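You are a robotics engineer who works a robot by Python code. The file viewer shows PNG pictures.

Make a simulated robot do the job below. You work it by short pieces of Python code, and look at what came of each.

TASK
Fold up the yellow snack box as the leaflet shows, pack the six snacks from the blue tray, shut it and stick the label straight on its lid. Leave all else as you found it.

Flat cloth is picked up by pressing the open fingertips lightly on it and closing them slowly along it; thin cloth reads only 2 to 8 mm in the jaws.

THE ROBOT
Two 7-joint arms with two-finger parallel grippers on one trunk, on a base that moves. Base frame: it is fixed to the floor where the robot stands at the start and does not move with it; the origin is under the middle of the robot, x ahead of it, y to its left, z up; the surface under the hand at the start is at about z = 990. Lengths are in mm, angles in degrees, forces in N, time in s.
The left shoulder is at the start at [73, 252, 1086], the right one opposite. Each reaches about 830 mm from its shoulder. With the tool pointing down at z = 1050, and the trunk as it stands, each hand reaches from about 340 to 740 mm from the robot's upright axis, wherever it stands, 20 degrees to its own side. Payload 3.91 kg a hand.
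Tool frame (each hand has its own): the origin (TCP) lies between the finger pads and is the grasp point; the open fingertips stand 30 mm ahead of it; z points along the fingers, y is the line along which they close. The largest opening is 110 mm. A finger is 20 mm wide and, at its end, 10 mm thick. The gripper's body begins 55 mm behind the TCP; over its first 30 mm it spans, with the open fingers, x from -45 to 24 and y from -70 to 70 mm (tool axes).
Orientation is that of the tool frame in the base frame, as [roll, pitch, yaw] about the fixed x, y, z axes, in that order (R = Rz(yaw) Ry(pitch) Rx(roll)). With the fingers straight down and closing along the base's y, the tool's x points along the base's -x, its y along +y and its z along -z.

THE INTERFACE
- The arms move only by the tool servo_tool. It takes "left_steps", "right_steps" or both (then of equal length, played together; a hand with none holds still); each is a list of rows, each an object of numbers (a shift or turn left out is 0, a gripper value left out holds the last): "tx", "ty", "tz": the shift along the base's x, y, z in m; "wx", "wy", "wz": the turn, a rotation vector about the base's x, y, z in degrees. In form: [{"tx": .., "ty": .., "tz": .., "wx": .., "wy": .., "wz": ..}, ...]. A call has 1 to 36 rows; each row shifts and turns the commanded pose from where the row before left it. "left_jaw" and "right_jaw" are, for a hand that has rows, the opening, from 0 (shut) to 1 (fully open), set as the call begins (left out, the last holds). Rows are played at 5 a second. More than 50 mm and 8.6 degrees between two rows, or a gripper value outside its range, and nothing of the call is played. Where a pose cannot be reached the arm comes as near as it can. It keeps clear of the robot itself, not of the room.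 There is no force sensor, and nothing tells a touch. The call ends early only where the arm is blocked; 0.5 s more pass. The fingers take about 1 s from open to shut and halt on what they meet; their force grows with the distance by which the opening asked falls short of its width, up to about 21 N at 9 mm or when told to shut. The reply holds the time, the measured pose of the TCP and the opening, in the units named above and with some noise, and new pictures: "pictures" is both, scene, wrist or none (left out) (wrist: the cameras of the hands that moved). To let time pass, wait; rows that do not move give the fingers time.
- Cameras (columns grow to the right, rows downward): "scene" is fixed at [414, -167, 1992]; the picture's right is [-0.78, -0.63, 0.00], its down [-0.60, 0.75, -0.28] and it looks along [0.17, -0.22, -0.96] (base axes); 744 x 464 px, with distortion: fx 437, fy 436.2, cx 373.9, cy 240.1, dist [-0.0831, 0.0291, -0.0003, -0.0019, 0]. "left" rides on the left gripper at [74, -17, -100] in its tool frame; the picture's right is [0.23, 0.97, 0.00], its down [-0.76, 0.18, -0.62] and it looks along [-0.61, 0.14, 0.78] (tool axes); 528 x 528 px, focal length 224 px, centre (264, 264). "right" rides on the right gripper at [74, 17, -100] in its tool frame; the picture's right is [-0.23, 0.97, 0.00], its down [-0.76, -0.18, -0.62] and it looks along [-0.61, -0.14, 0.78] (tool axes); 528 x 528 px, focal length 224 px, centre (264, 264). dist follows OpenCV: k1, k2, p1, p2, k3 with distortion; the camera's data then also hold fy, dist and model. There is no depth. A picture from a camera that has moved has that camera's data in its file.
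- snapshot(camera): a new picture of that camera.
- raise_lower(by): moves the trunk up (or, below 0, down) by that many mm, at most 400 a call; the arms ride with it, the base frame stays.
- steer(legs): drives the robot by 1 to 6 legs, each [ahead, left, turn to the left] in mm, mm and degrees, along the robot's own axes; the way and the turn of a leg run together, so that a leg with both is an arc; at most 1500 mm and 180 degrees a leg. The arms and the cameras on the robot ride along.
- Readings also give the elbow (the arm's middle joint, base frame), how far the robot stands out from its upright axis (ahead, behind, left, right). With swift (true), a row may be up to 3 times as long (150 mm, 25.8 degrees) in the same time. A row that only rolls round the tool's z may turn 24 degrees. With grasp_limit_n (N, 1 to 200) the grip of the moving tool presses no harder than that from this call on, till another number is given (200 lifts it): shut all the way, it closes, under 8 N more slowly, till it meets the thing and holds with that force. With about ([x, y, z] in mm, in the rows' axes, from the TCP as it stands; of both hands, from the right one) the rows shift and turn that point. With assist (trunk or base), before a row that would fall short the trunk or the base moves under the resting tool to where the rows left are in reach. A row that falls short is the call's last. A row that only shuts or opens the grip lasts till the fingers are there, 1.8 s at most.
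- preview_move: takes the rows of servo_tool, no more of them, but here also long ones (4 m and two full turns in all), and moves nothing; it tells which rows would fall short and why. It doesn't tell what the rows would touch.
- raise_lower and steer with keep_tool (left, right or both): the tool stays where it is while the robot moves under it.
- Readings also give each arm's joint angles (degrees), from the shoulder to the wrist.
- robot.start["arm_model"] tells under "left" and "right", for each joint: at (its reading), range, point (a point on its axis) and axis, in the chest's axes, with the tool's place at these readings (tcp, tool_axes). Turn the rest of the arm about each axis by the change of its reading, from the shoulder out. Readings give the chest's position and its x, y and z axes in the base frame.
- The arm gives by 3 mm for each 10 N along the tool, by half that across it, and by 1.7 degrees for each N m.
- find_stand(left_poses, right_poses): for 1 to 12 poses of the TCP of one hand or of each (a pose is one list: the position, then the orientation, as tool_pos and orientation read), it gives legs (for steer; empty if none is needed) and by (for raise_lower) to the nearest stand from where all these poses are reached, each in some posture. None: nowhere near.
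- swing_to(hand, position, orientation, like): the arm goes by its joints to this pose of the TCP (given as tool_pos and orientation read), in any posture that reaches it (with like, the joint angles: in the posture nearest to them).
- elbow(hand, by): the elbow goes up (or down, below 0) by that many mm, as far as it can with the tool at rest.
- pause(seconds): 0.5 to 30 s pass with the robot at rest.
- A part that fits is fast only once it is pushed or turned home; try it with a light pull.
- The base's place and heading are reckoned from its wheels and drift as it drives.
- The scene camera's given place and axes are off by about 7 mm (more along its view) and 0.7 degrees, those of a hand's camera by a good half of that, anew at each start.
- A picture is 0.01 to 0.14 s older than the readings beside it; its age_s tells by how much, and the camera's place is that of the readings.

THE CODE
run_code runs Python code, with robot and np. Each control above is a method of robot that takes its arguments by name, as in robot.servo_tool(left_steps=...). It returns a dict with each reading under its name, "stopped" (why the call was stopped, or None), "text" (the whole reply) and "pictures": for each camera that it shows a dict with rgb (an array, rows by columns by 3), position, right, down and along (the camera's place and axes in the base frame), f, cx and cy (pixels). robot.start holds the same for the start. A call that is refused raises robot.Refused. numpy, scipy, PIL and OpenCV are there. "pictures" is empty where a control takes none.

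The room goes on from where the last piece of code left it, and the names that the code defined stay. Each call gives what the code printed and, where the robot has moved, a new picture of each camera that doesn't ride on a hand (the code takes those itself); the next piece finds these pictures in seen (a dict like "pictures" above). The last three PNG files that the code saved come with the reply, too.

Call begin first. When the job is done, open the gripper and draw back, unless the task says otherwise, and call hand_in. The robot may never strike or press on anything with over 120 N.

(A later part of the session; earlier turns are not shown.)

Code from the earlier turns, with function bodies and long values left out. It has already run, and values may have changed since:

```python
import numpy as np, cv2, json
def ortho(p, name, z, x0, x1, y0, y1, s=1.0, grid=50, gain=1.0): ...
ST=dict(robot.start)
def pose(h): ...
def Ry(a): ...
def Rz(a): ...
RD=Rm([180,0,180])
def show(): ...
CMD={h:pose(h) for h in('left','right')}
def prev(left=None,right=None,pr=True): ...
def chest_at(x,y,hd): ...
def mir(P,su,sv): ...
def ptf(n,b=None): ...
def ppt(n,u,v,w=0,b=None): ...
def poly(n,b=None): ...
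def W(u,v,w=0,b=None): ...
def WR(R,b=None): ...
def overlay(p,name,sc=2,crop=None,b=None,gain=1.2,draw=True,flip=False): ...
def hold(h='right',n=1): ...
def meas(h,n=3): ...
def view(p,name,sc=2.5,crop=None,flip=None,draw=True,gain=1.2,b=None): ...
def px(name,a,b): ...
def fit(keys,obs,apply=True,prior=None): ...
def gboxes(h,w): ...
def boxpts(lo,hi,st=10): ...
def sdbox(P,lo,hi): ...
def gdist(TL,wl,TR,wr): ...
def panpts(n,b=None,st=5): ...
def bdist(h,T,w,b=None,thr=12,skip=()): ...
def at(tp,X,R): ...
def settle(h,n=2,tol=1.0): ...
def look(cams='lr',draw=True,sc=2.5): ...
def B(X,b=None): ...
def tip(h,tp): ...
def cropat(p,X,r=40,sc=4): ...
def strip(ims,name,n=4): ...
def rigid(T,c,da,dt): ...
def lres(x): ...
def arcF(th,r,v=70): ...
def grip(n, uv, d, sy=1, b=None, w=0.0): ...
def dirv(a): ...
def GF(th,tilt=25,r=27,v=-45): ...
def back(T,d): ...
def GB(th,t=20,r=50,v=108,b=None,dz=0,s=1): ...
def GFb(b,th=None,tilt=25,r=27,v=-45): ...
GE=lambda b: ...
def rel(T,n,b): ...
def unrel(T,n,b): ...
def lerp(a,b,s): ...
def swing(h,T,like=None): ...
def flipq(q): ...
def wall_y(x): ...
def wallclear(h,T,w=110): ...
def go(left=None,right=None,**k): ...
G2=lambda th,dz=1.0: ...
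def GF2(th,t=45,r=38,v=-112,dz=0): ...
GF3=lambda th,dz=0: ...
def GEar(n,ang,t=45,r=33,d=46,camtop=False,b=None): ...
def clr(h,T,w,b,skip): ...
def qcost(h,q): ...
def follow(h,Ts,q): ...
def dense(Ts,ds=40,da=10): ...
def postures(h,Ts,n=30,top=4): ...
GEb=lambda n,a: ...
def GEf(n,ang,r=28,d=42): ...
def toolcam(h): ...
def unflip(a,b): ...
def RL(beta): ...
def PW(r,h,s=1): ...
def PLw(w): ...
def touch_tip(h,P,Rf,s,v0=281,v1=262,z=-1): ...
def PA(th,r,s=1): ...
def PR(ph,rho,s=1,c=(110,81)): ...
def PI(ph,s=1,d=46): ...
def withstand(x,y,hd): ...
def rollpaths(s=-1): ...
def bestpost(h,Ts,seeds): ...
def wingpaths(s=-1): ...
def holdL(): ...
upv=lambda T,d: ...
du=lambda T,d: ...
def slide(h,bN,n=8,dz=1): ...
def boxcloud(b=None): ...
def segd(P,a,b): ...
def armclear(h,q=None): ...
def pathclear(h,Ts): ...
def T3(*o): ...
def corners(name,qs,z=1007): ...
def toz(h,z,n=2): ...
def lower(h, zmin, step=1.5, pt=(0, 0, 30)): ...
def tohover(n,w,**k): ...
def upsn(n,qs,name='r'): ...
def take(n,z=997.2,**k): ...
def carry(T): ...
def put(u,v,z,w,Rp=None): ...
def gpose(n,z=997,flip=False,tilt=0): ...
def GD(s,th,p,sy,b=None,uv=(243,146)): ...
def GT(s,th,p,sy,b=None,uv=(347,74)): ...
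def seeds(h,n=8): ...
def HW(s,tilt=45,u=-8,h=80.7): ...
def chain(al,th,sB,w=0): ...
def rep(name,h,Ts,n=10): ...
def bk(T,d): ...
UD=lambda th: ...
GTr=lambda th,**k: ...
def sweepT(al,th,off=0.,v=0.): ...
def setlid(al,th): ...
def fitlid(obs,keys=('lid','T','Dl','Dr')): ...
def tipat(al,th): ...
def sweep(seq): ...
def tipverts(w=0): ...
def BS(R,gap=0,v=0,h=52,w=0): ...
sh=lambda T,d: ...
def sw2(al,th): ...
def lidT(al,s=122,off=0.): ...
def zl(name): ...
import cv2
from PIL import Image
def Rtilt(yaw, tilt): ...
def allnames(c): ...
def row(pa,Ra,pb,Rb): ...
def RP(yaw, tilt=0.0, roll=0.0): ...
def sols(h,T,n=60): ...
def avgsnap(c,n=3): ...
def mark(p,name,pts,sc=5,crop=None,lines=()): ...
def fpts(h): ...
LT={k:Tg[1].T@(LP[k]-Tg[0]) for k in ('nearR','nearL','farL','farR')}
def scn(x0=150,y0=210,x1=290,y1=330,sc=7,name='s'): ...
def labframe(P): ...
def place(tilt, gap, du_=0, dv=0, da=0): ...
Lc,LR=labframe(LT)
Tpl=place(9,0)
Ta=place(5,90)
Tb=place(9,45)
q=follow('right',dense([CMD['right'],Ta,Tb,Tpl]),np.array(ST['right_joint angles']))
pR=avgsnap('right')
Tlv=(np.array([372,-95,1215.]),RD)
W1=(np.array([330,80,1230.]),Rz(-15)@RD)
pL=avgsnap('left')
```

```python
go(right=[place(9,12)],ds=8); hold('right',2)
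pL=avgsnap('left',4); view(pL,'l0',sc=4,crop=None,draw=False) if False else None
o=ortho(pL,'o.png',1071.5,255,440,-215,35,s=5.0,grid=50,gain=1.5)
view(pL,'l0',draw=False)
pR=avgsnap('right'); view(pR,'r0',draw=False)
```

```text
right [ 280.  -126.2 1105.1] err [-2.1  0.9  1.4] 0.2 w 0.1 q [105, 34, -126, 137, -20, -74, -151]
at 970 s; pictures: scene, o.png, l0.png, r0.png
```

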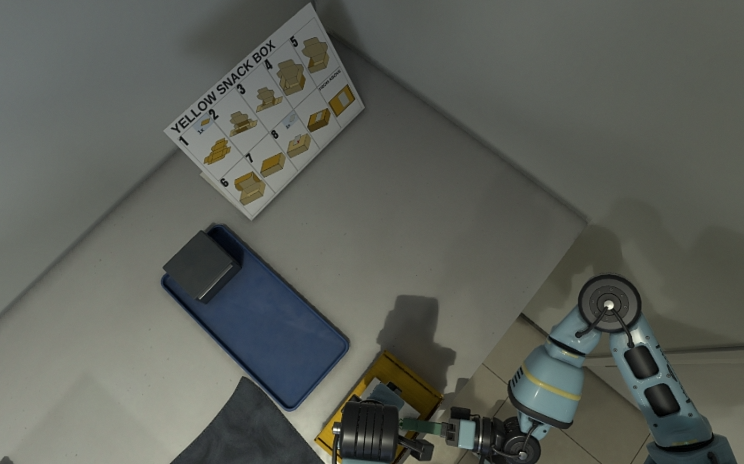

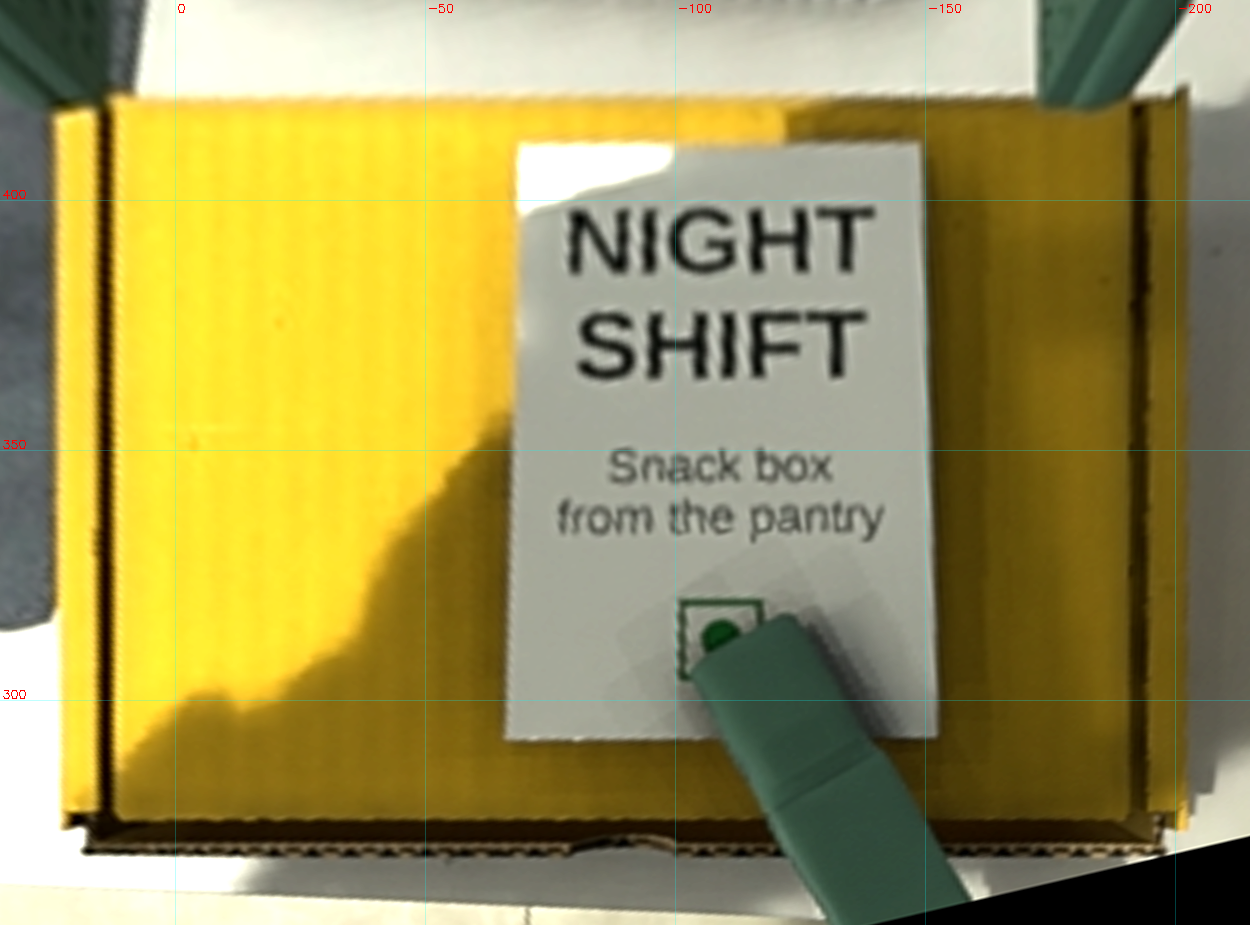

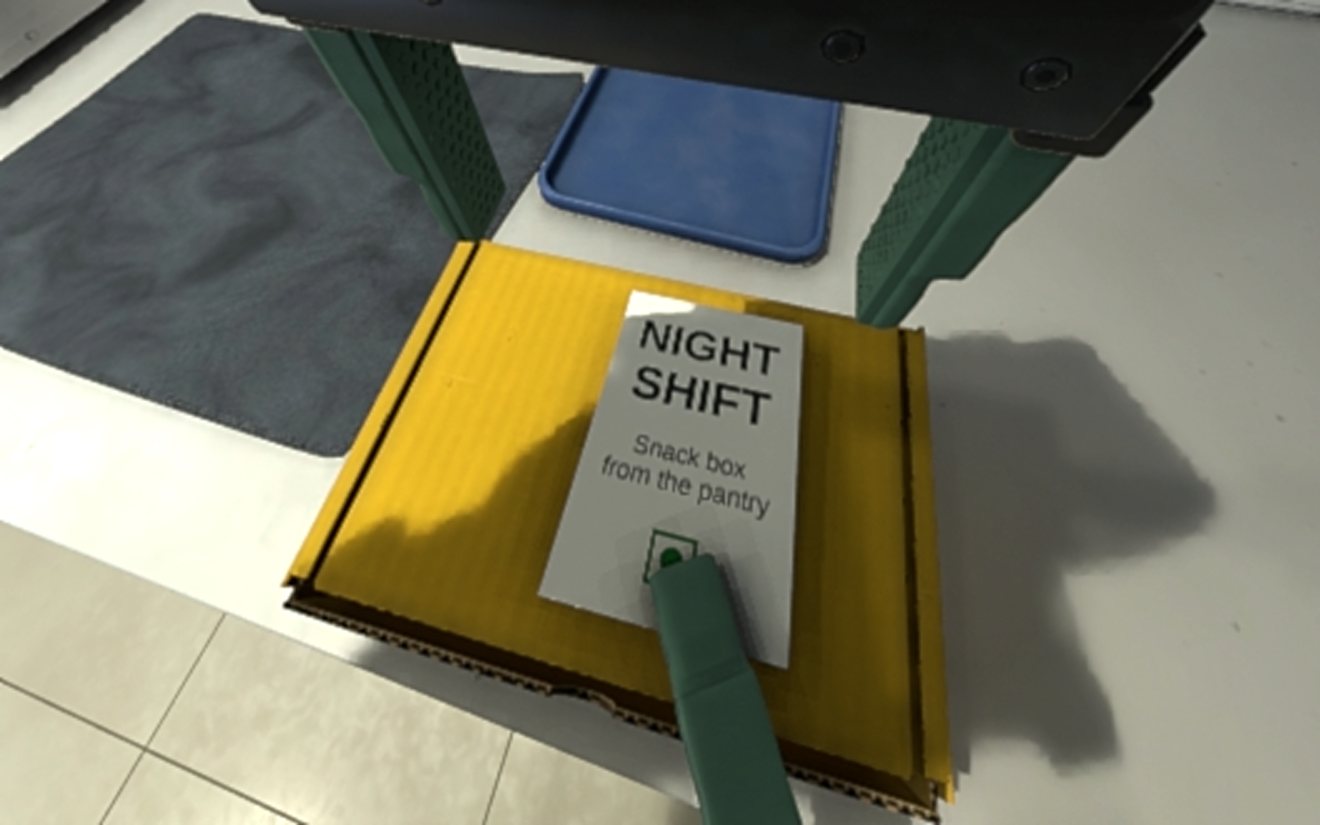

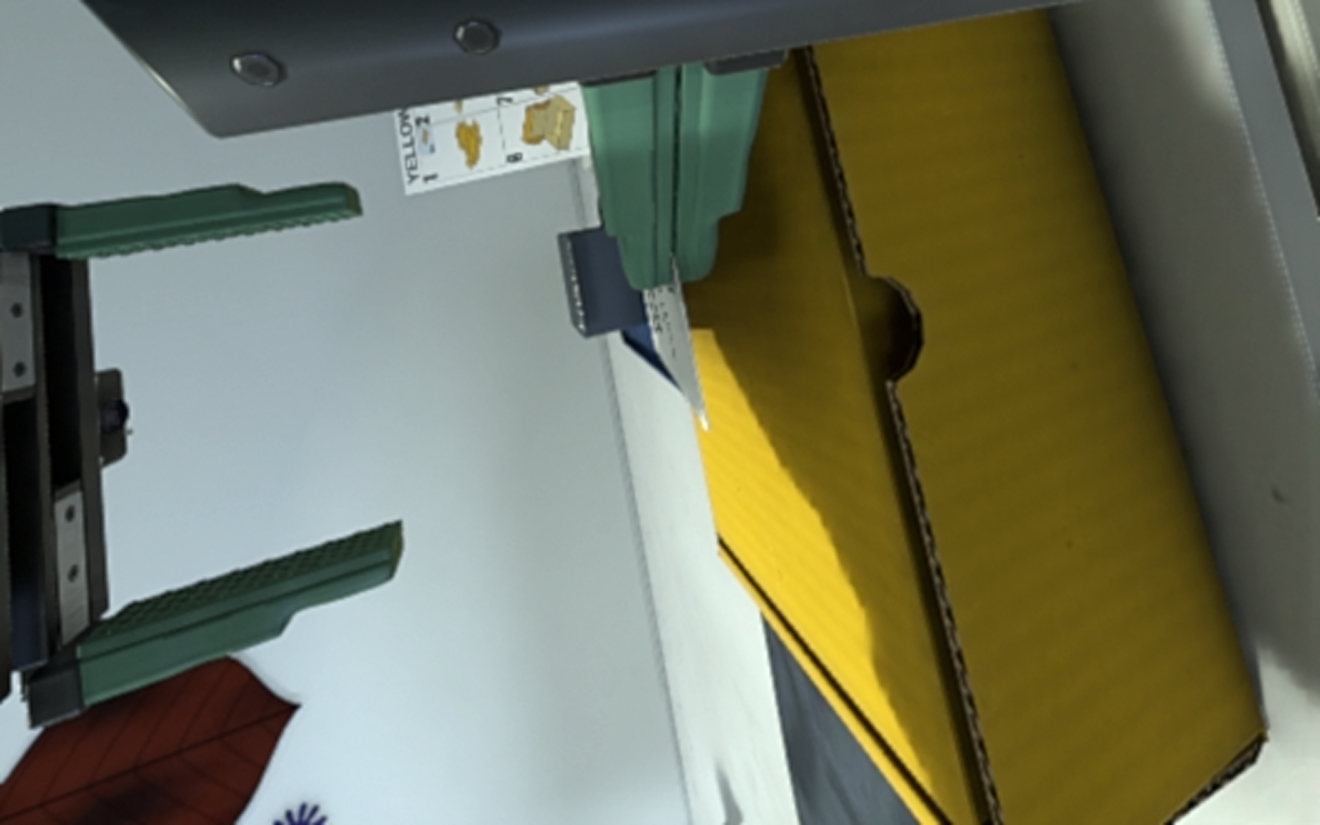

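```python
def crop2(p,crop,sc):
    x0,y0,x1,y1=crop
    im=np.asarray(p['rgb'])[::-1,::-1]
    return np.clip(cv2.resize(im[y0:y1,x0:x1].copy(),None,fx=sc,fy=sc,interpolation=cv2.INTER_CUBIC)*1.4,0,255).astype(np.uint8)
strip=[crop2(pR,(235,280,335,400),5)]
for g_ in (6,2.5):
    go(right=[place(9,g_,du_=0.5)],ds=3); hold('right',2)
    print('far edge z',tip('right',Lc+LR[:,0]*58), 'L/R',tip('right',LT['farL'])[2],tip('right',LT['farR'])[2])
    pR=avgsnap('right'); strip.append(crop2(pR,(235,280,335,400),5))
Image.fromarray(np.hstack(strip)).save('m.png')
pL=avgsnap('left',4); o=ortho(pL,'o.png',1071.5,255,440,-215,35,s=5.0,grid=50,gain=1.5)
```

```text
right [ 281.2 -126.4 1098.6] err [-1.4  0.7  0.9] 0.1 w 0.1 q [104, 34, -126, 136, -20, -74, -151]
far edge z [ 408.46 -110.18 1078.34] L/R 1078.3192230818945 1078.380004820502
right [ 281.5 -125.7 1094.4] err [-1.1  1.4  0.2] 0.1 w 0.1 q [103, 34, -126, 136, -21, -74, -151]
far edge z [ 408.66 -109.48 1073.94] L/R 1073.9192230818944 1073.980004820502
at 973 s; pictures: scene, m.png, o.png
```

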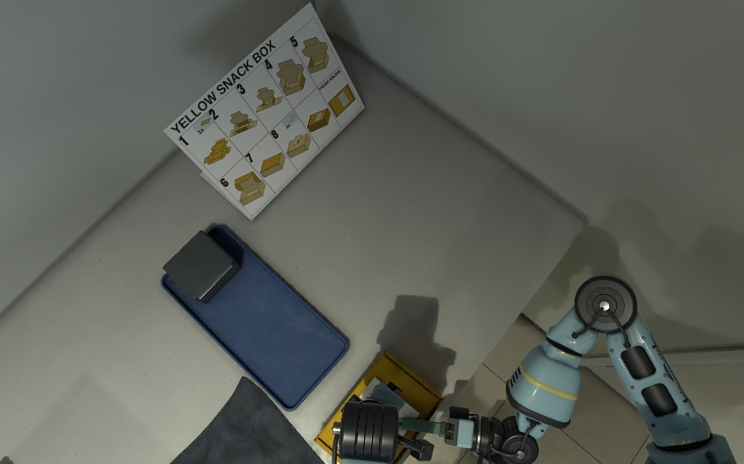

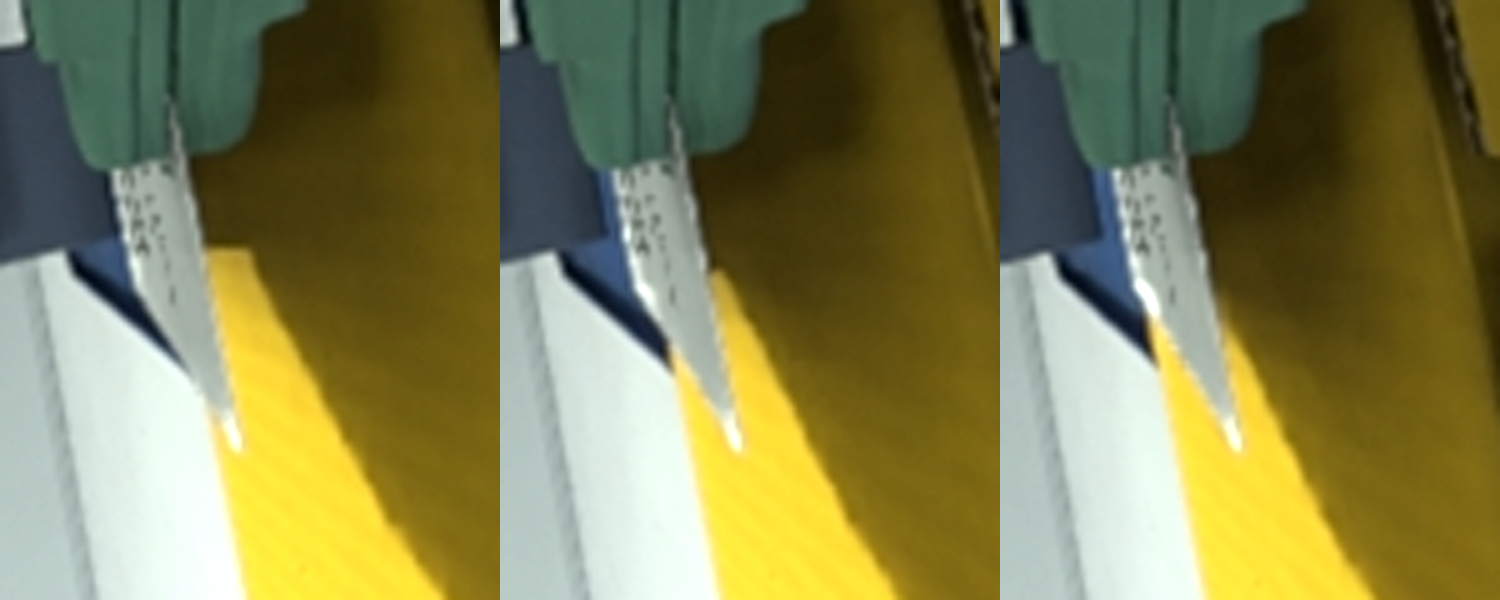

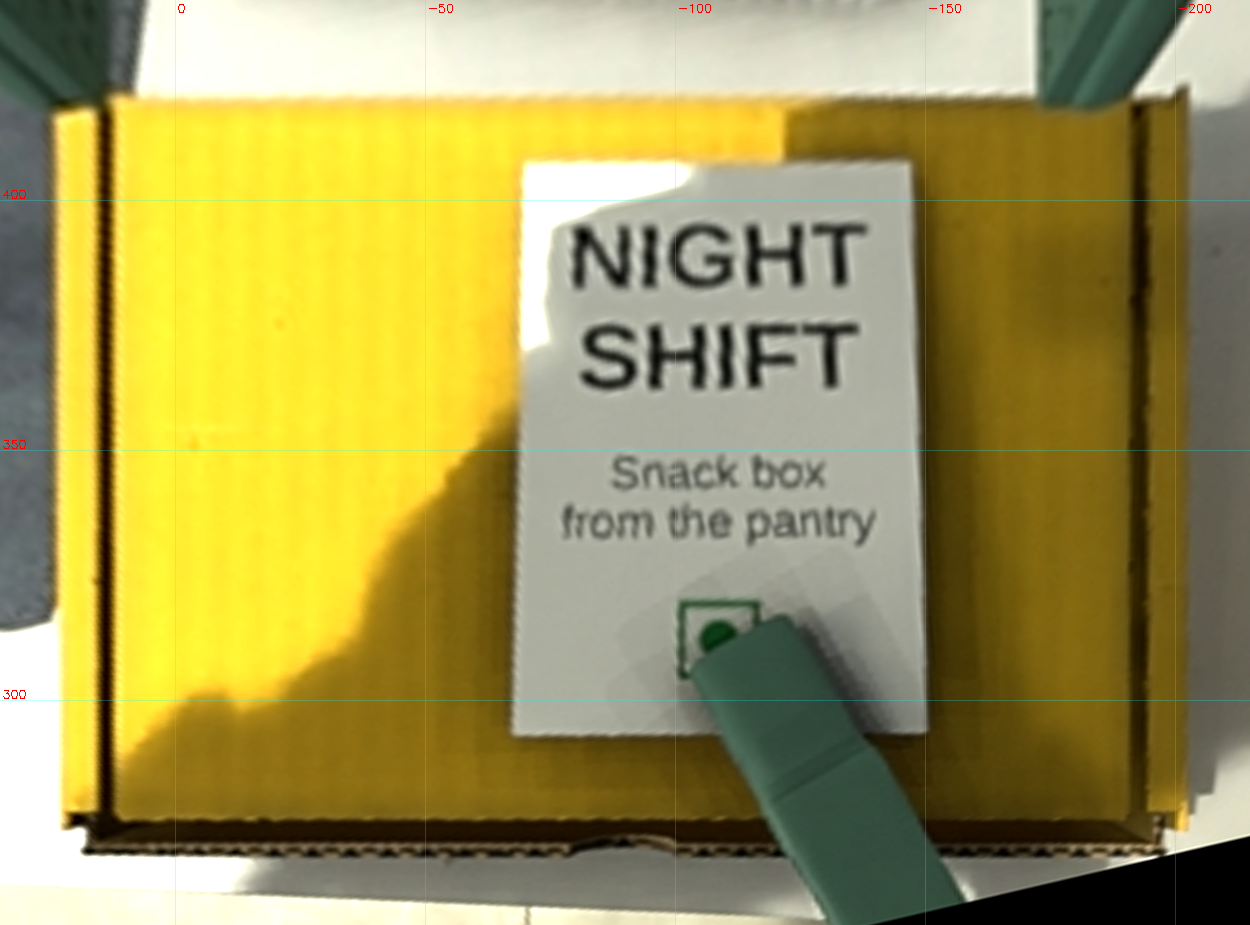

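```python
strip=[strip[-1]]
for g_ in (-0.5,-2.5):
    go(right=[place(9,g_,du_=0.3,dv=-0.5)],ds=2); hold('right',2)
    print('far edge z',tip('right',Lc+LR[:,0]*58), 'L/R',tip('right',LT['farL'])[2],tip('right',LT['farR'])[2])
    pR=avgsnap('right'); strip.append(crop2(pR,(235,280,335,400),5))
Image.fromarray(np.hstack(strip)).save('m.png')
pL=avgsnap('left',4); o=ortho(pL,'o.png',1071.5,255,440,-215,35,s=5.0,grid=50,gain=1.5)
```

```text
right [ 280.8 -127.4 1090.9] err [-1.6  0.2 -0.3] 0.1 w 0.1 q [103, 34, -126, 136, -22, -74, -151]
far edge z [ 407.98 -111.21 1070.62] L/R 1070.5463472378258 1070.7244510996486
right [ 280.7 -125.9 1089.3] err [-1.7  1.7  0.1] 0.2 w 0.1 q [102, 34, -126, 135, -22, -74, -151]
far edge z [ 408.14 -110.04 1069.65] L/R 1069.704924307549 1069.6152957222146
at 975 s; pictures: scene, m.png, o.png
```

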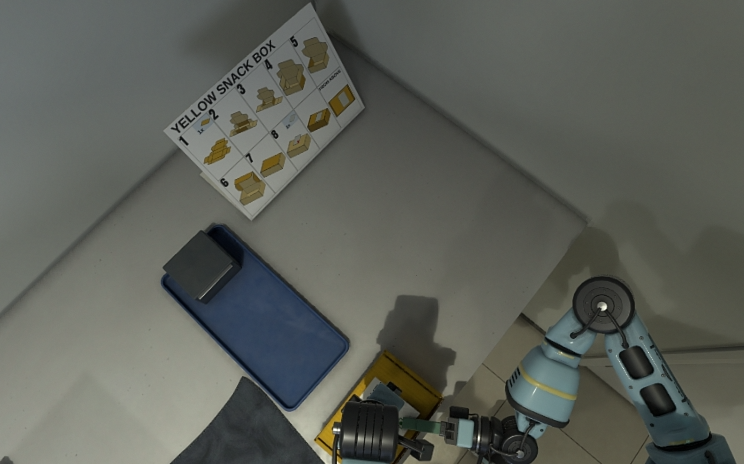

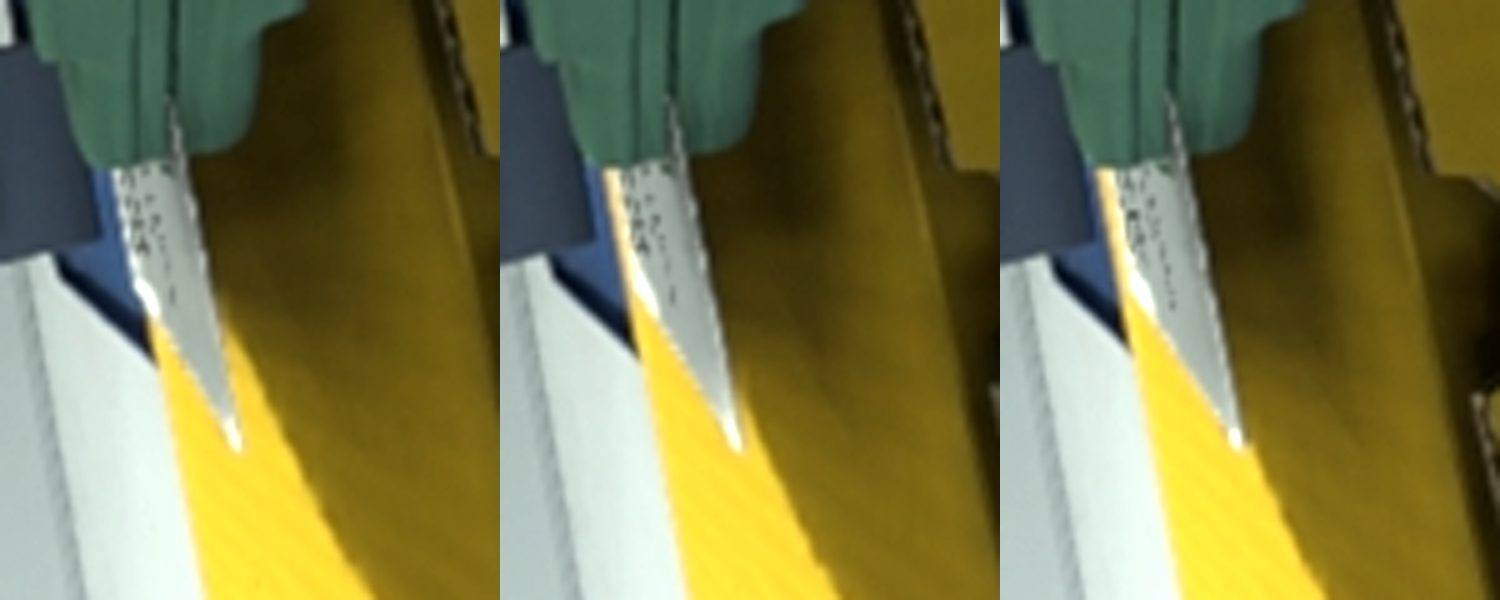

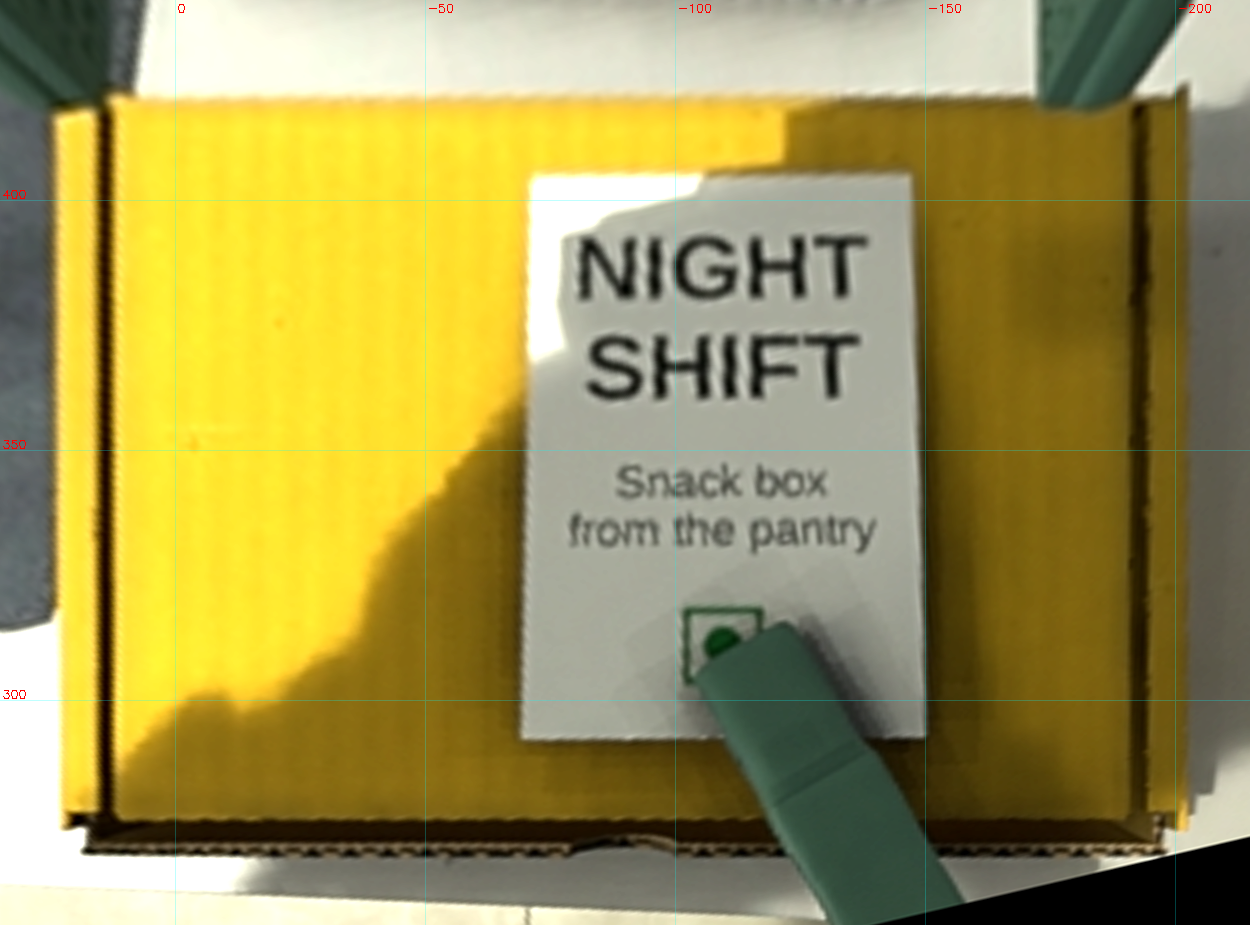

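```python
def Lp(x,y,z,R=RD): return at([0,0,30],[x,y,z],R)
print(prev(left=[Lp(404,-109.3,1130),Lp(404,-109.3,1071)]))
go(left=[Lp(404,-109.3,1130),Lp(404,-109.3,1086)],lj=40,ds=15); hold('left',2)
pL=avgsnap('left'); view(pL,'l0',draw=False)
pR=avgsnap('right'); Image.fromarray(crop2(pR,(160,230,340,400),6)).save('m.png')
print(tip('left',[0,0,30]), pose('right')[0])
```

```text
every row is in reach
True
left [ 400.7 -109.  1115.8] err [-3.3  0.3 -0.2] 0.4 w 40.2 q [112, -5, -107, 51, 112, -85, 53]
[ 400.65 -109.34 1085.6 ] [ 280.8 -125.9 1089.2]
at 978 s; pictures: scene, l0.png, m.png
```

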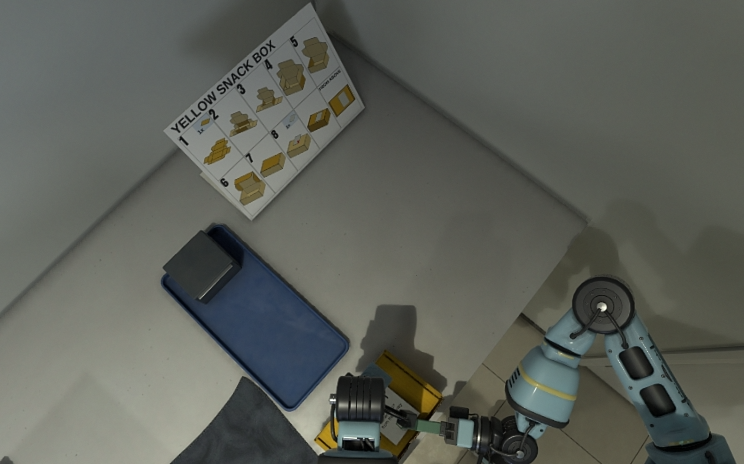

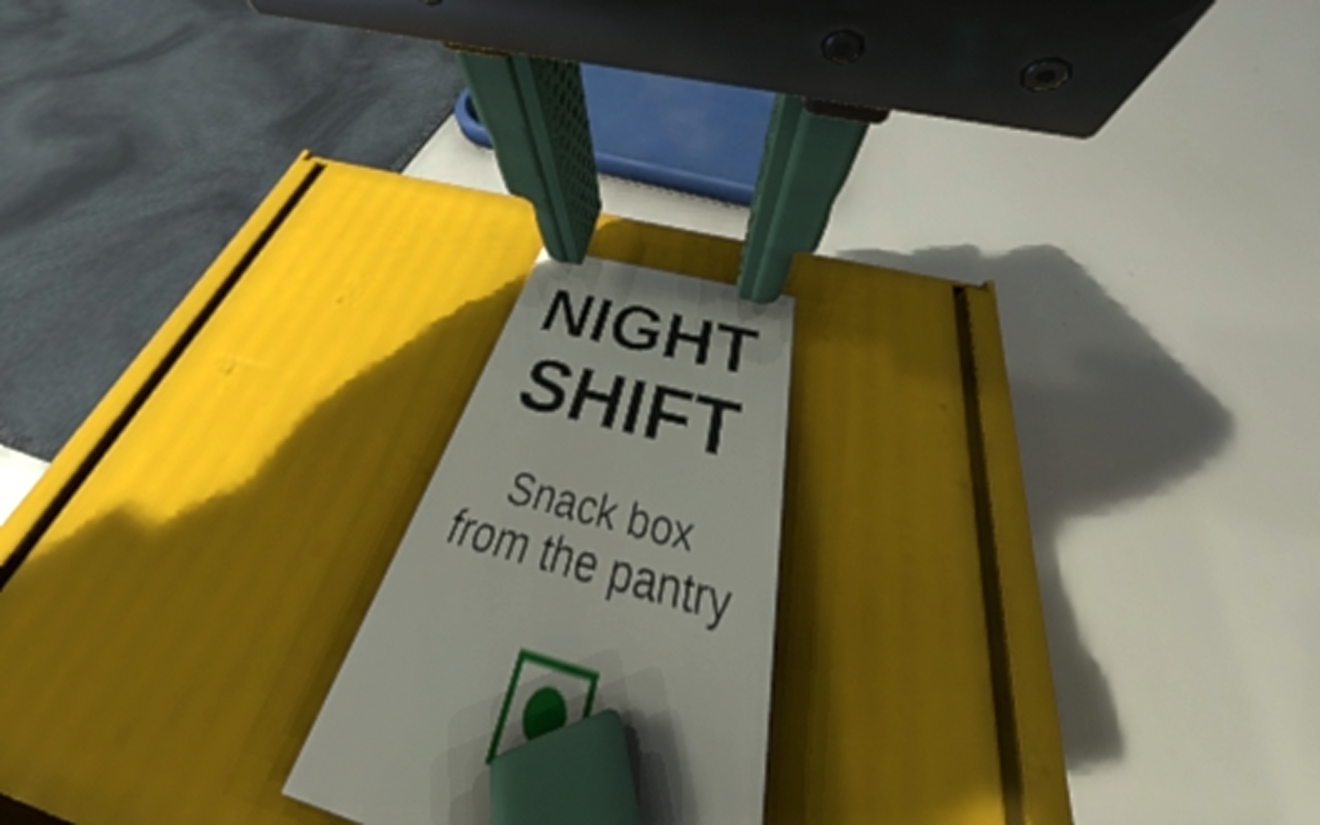

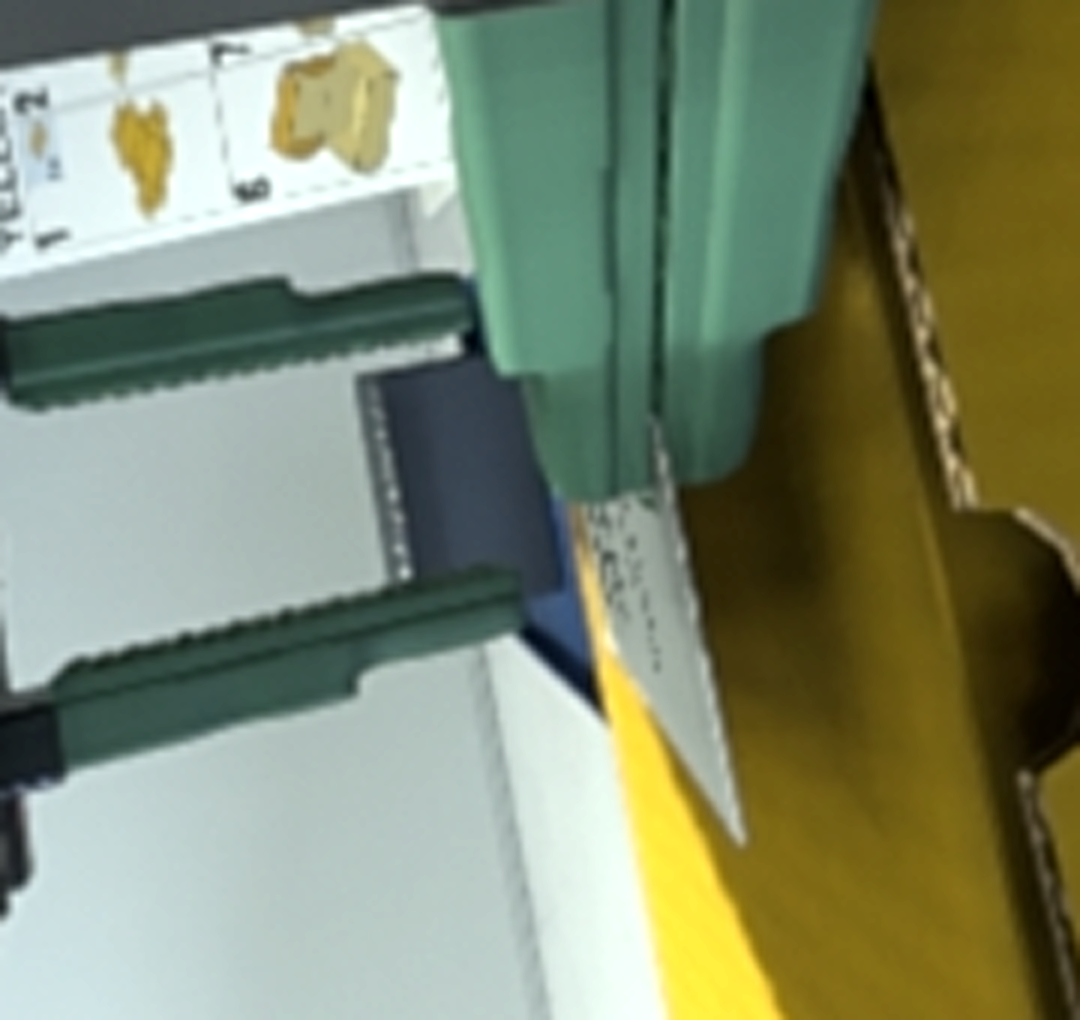

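```python
print(corners('l0',[(547,252),(794,297)],1071.5))
strip=[]
for z_ in (1077,1073,1070.5):
    go(left=[Lp(407,-109.3,z_)],ds=3); hold('left',2)
    print(tip('left',[0,0,30]))
    pR=avgsnap('right'); strip.append(crop2(pR,(215,280,305,390),5))
Image.fromarray(np.hstack(strip)).save('m.png')
pL=avgsnap('left'); view(pL,'l0',draw=False)
```

```text
(array([ 404.16, -108.62]), array([[ 403.1 ,  -72.01, 1071.5 ],
       [ 405.21, -145.23, 1071.5 ]]))
left [ 404.5 -110.3 1106.8] err [-2.5 -1.  -0.2] 0.3 w 40.2 q [111, -6, -107, 50, 111, -84, 52]
[ 404.55 -109.94 1076.6 ]
left [ 406.4 -109.4 1104. ] err [-0.6 -0.1  1. ] 0.3 w 40.2 q [110, -6, -107, 50, 111, -84, 52]
[ 406.35 -109.24 1074.  ]
left [ 404.3 -109.8 1103.7] err [-2.7 -0.5  3.2] 0.2 w 40.4 q [110, -6, -107, 50, 111, -84, 52]
[ 404.3 -109.7 1073.5]
at 981 s; pictures: scene, m.png, l0.png
```

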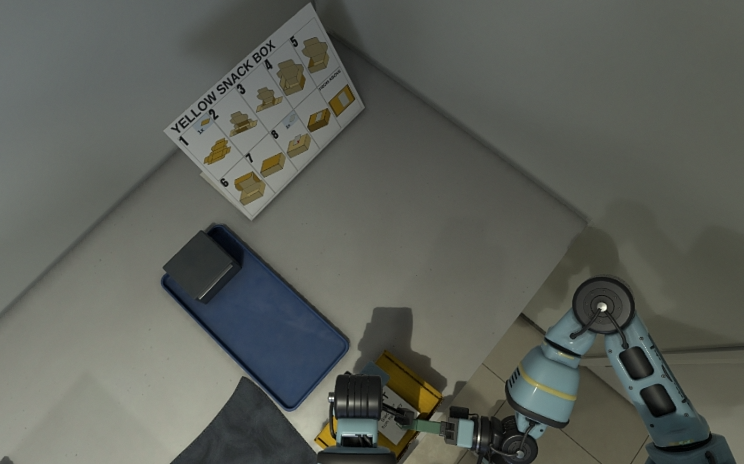

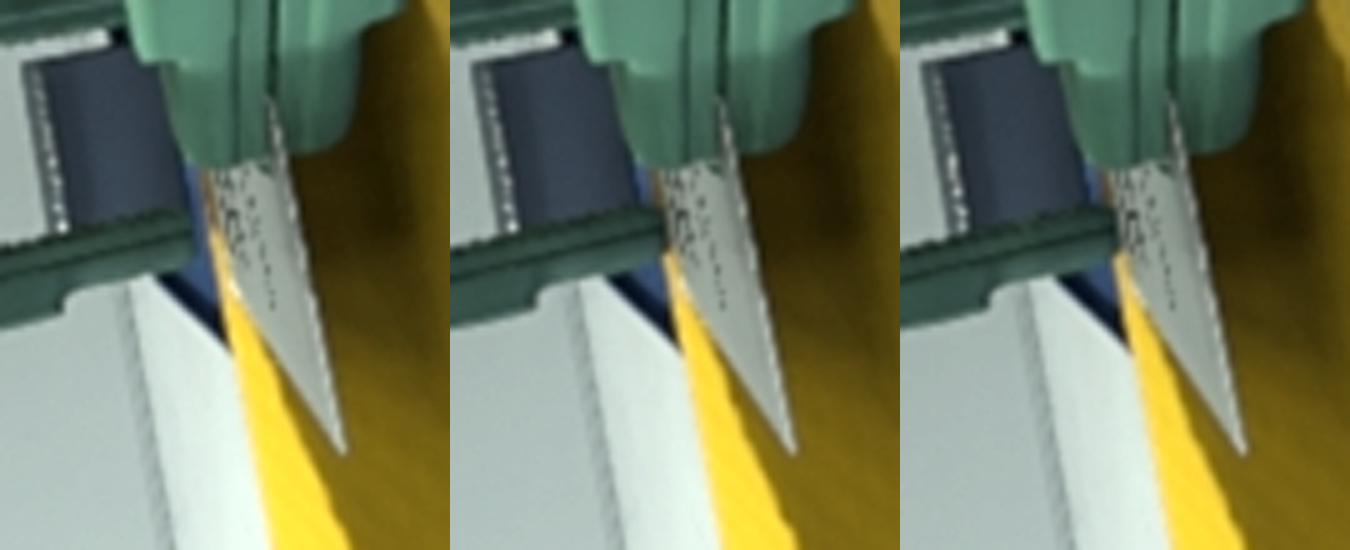

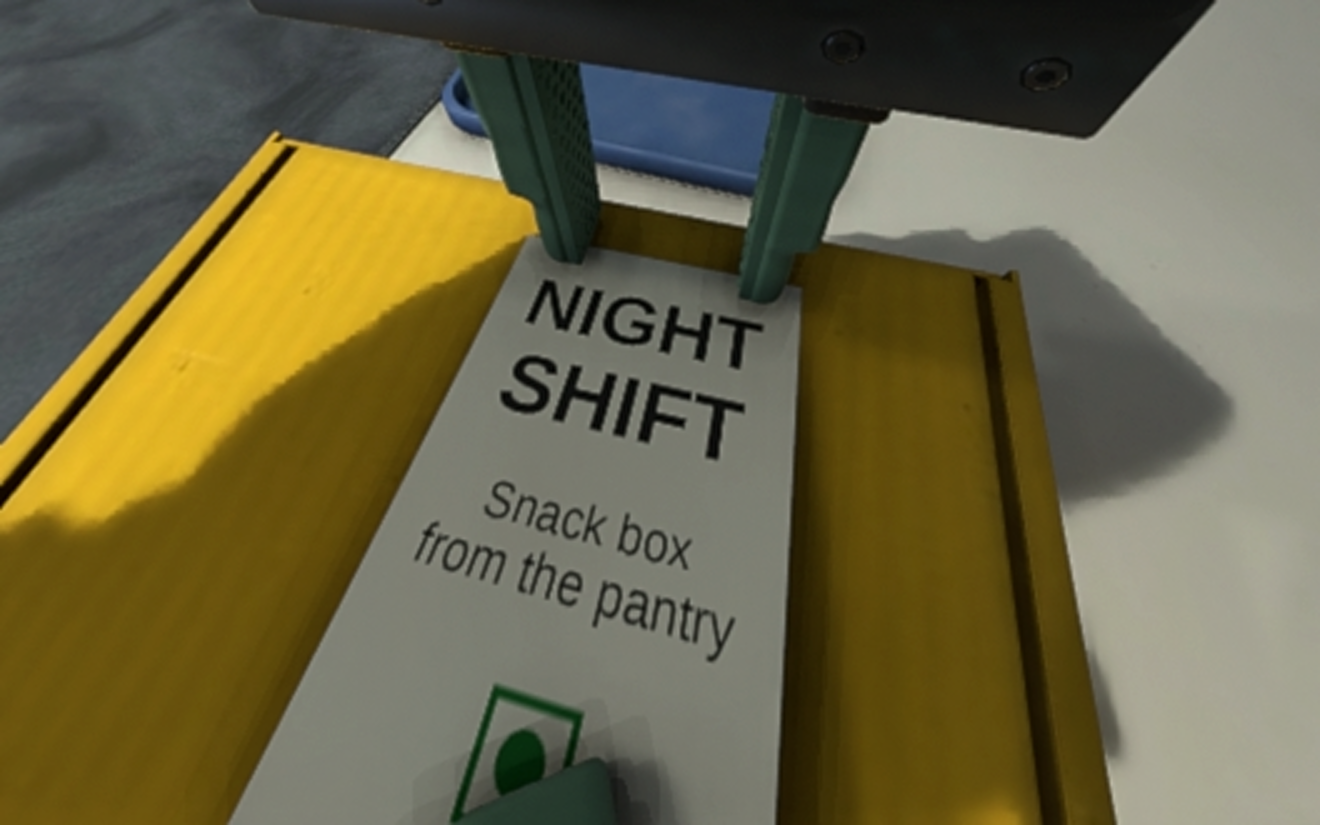

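```python
go(right=[upv(CMD['right'],1.0)],rj=5); hold('right',3)
pR=avgsnap('right'); Image.fromarray(crop2(pR,(200,250,345,400),7)).save('m.png')
pL=avgsnap('left'); view(pL,'l0',draw=False); print(tip('left',[0,0,30]))
```

```text
right [ 280.5 -127.7 1089.3] err [-1.9 -0.1 -0.9] 0.3 w 3.9 q [103, 33, -127, 136, -22, -75, -150]
[ 405.75 -108.8  1071.7 ]
at 983 s; pictures: scene, m.png, l0.png
```

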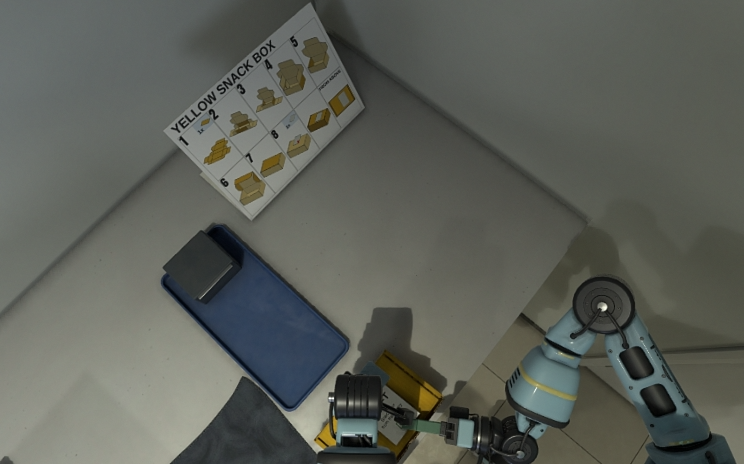

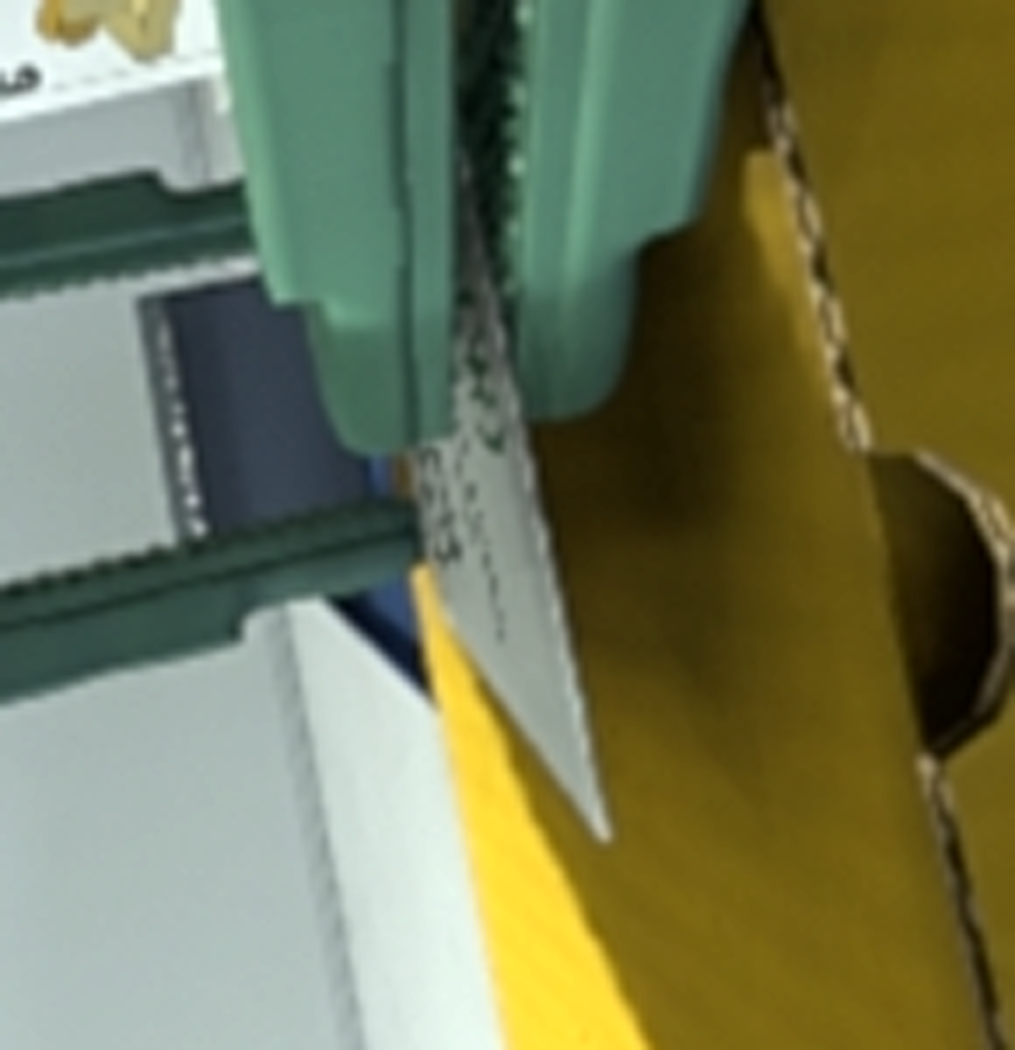

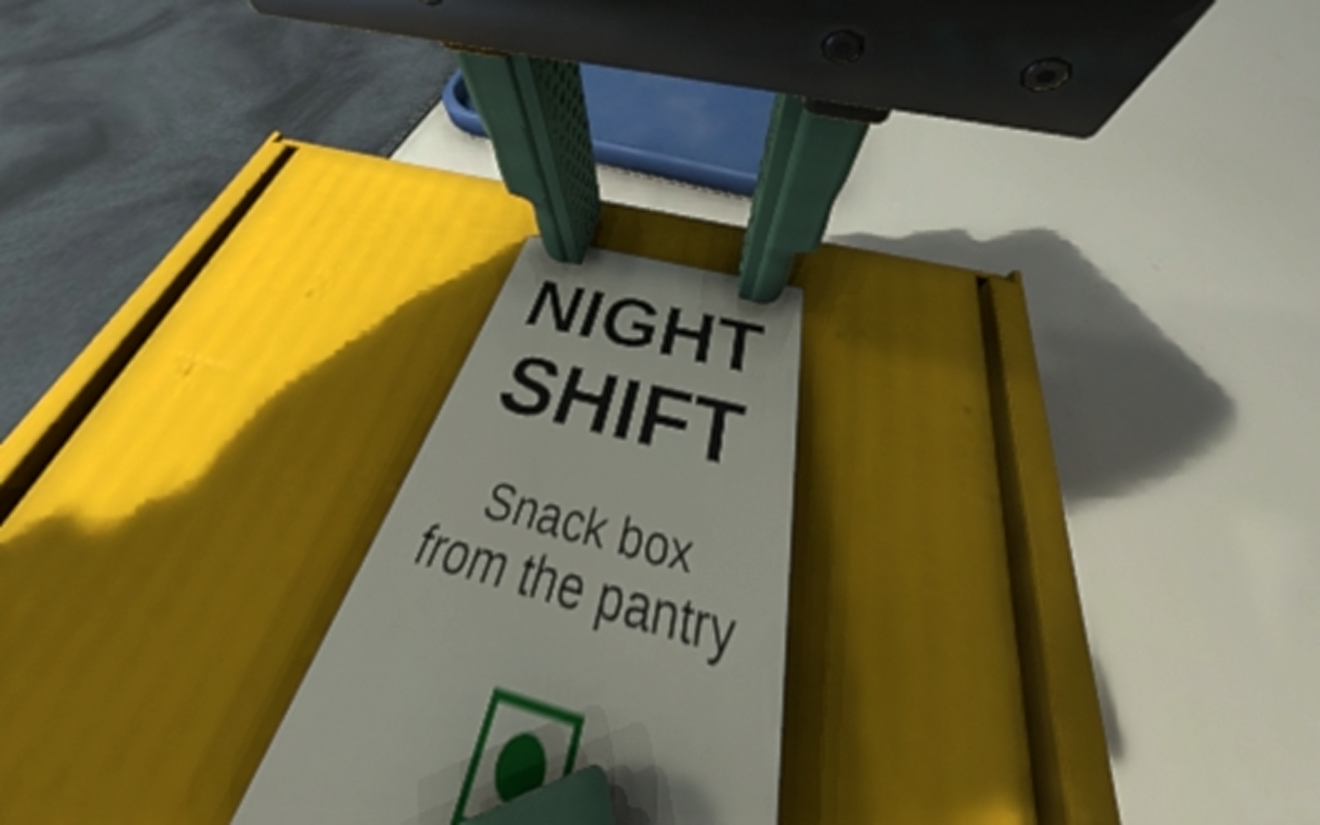

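```python
go(left=[Lp(407,-109.3,1069.3)],ds=2)
T_=CMD['right']
go(right=[(T_[0]+np.array([-12,0,1.0]),T_[1])],ds=3)
pR=avgsnap('right'); strip=[crop2(pR,(200,250,345,420),5)]
pL=avgsnap('left'); view(pL,'l0',draw=False); print(tip('left',[0,0,30]))
Image.fromarray(np.hstack(strip)).save('m.png')
```

```text
left [ 405.7 -108.9 1101.6] err [-1.3  0.4  2.3] 0.2 w 40.7 q [110, -6, -107, 50, 111, -84, 52]
right [ 268.3 -127.3 1090.4] err [-2.1  0.3 -0.8] 0.3 w 4.0 q [103, 33, -127, 137, -22, -77, -151]
[ 405.75 -108.8  1071.5 ]
at 985 s; pictures: scene, l0.png, m.png
```

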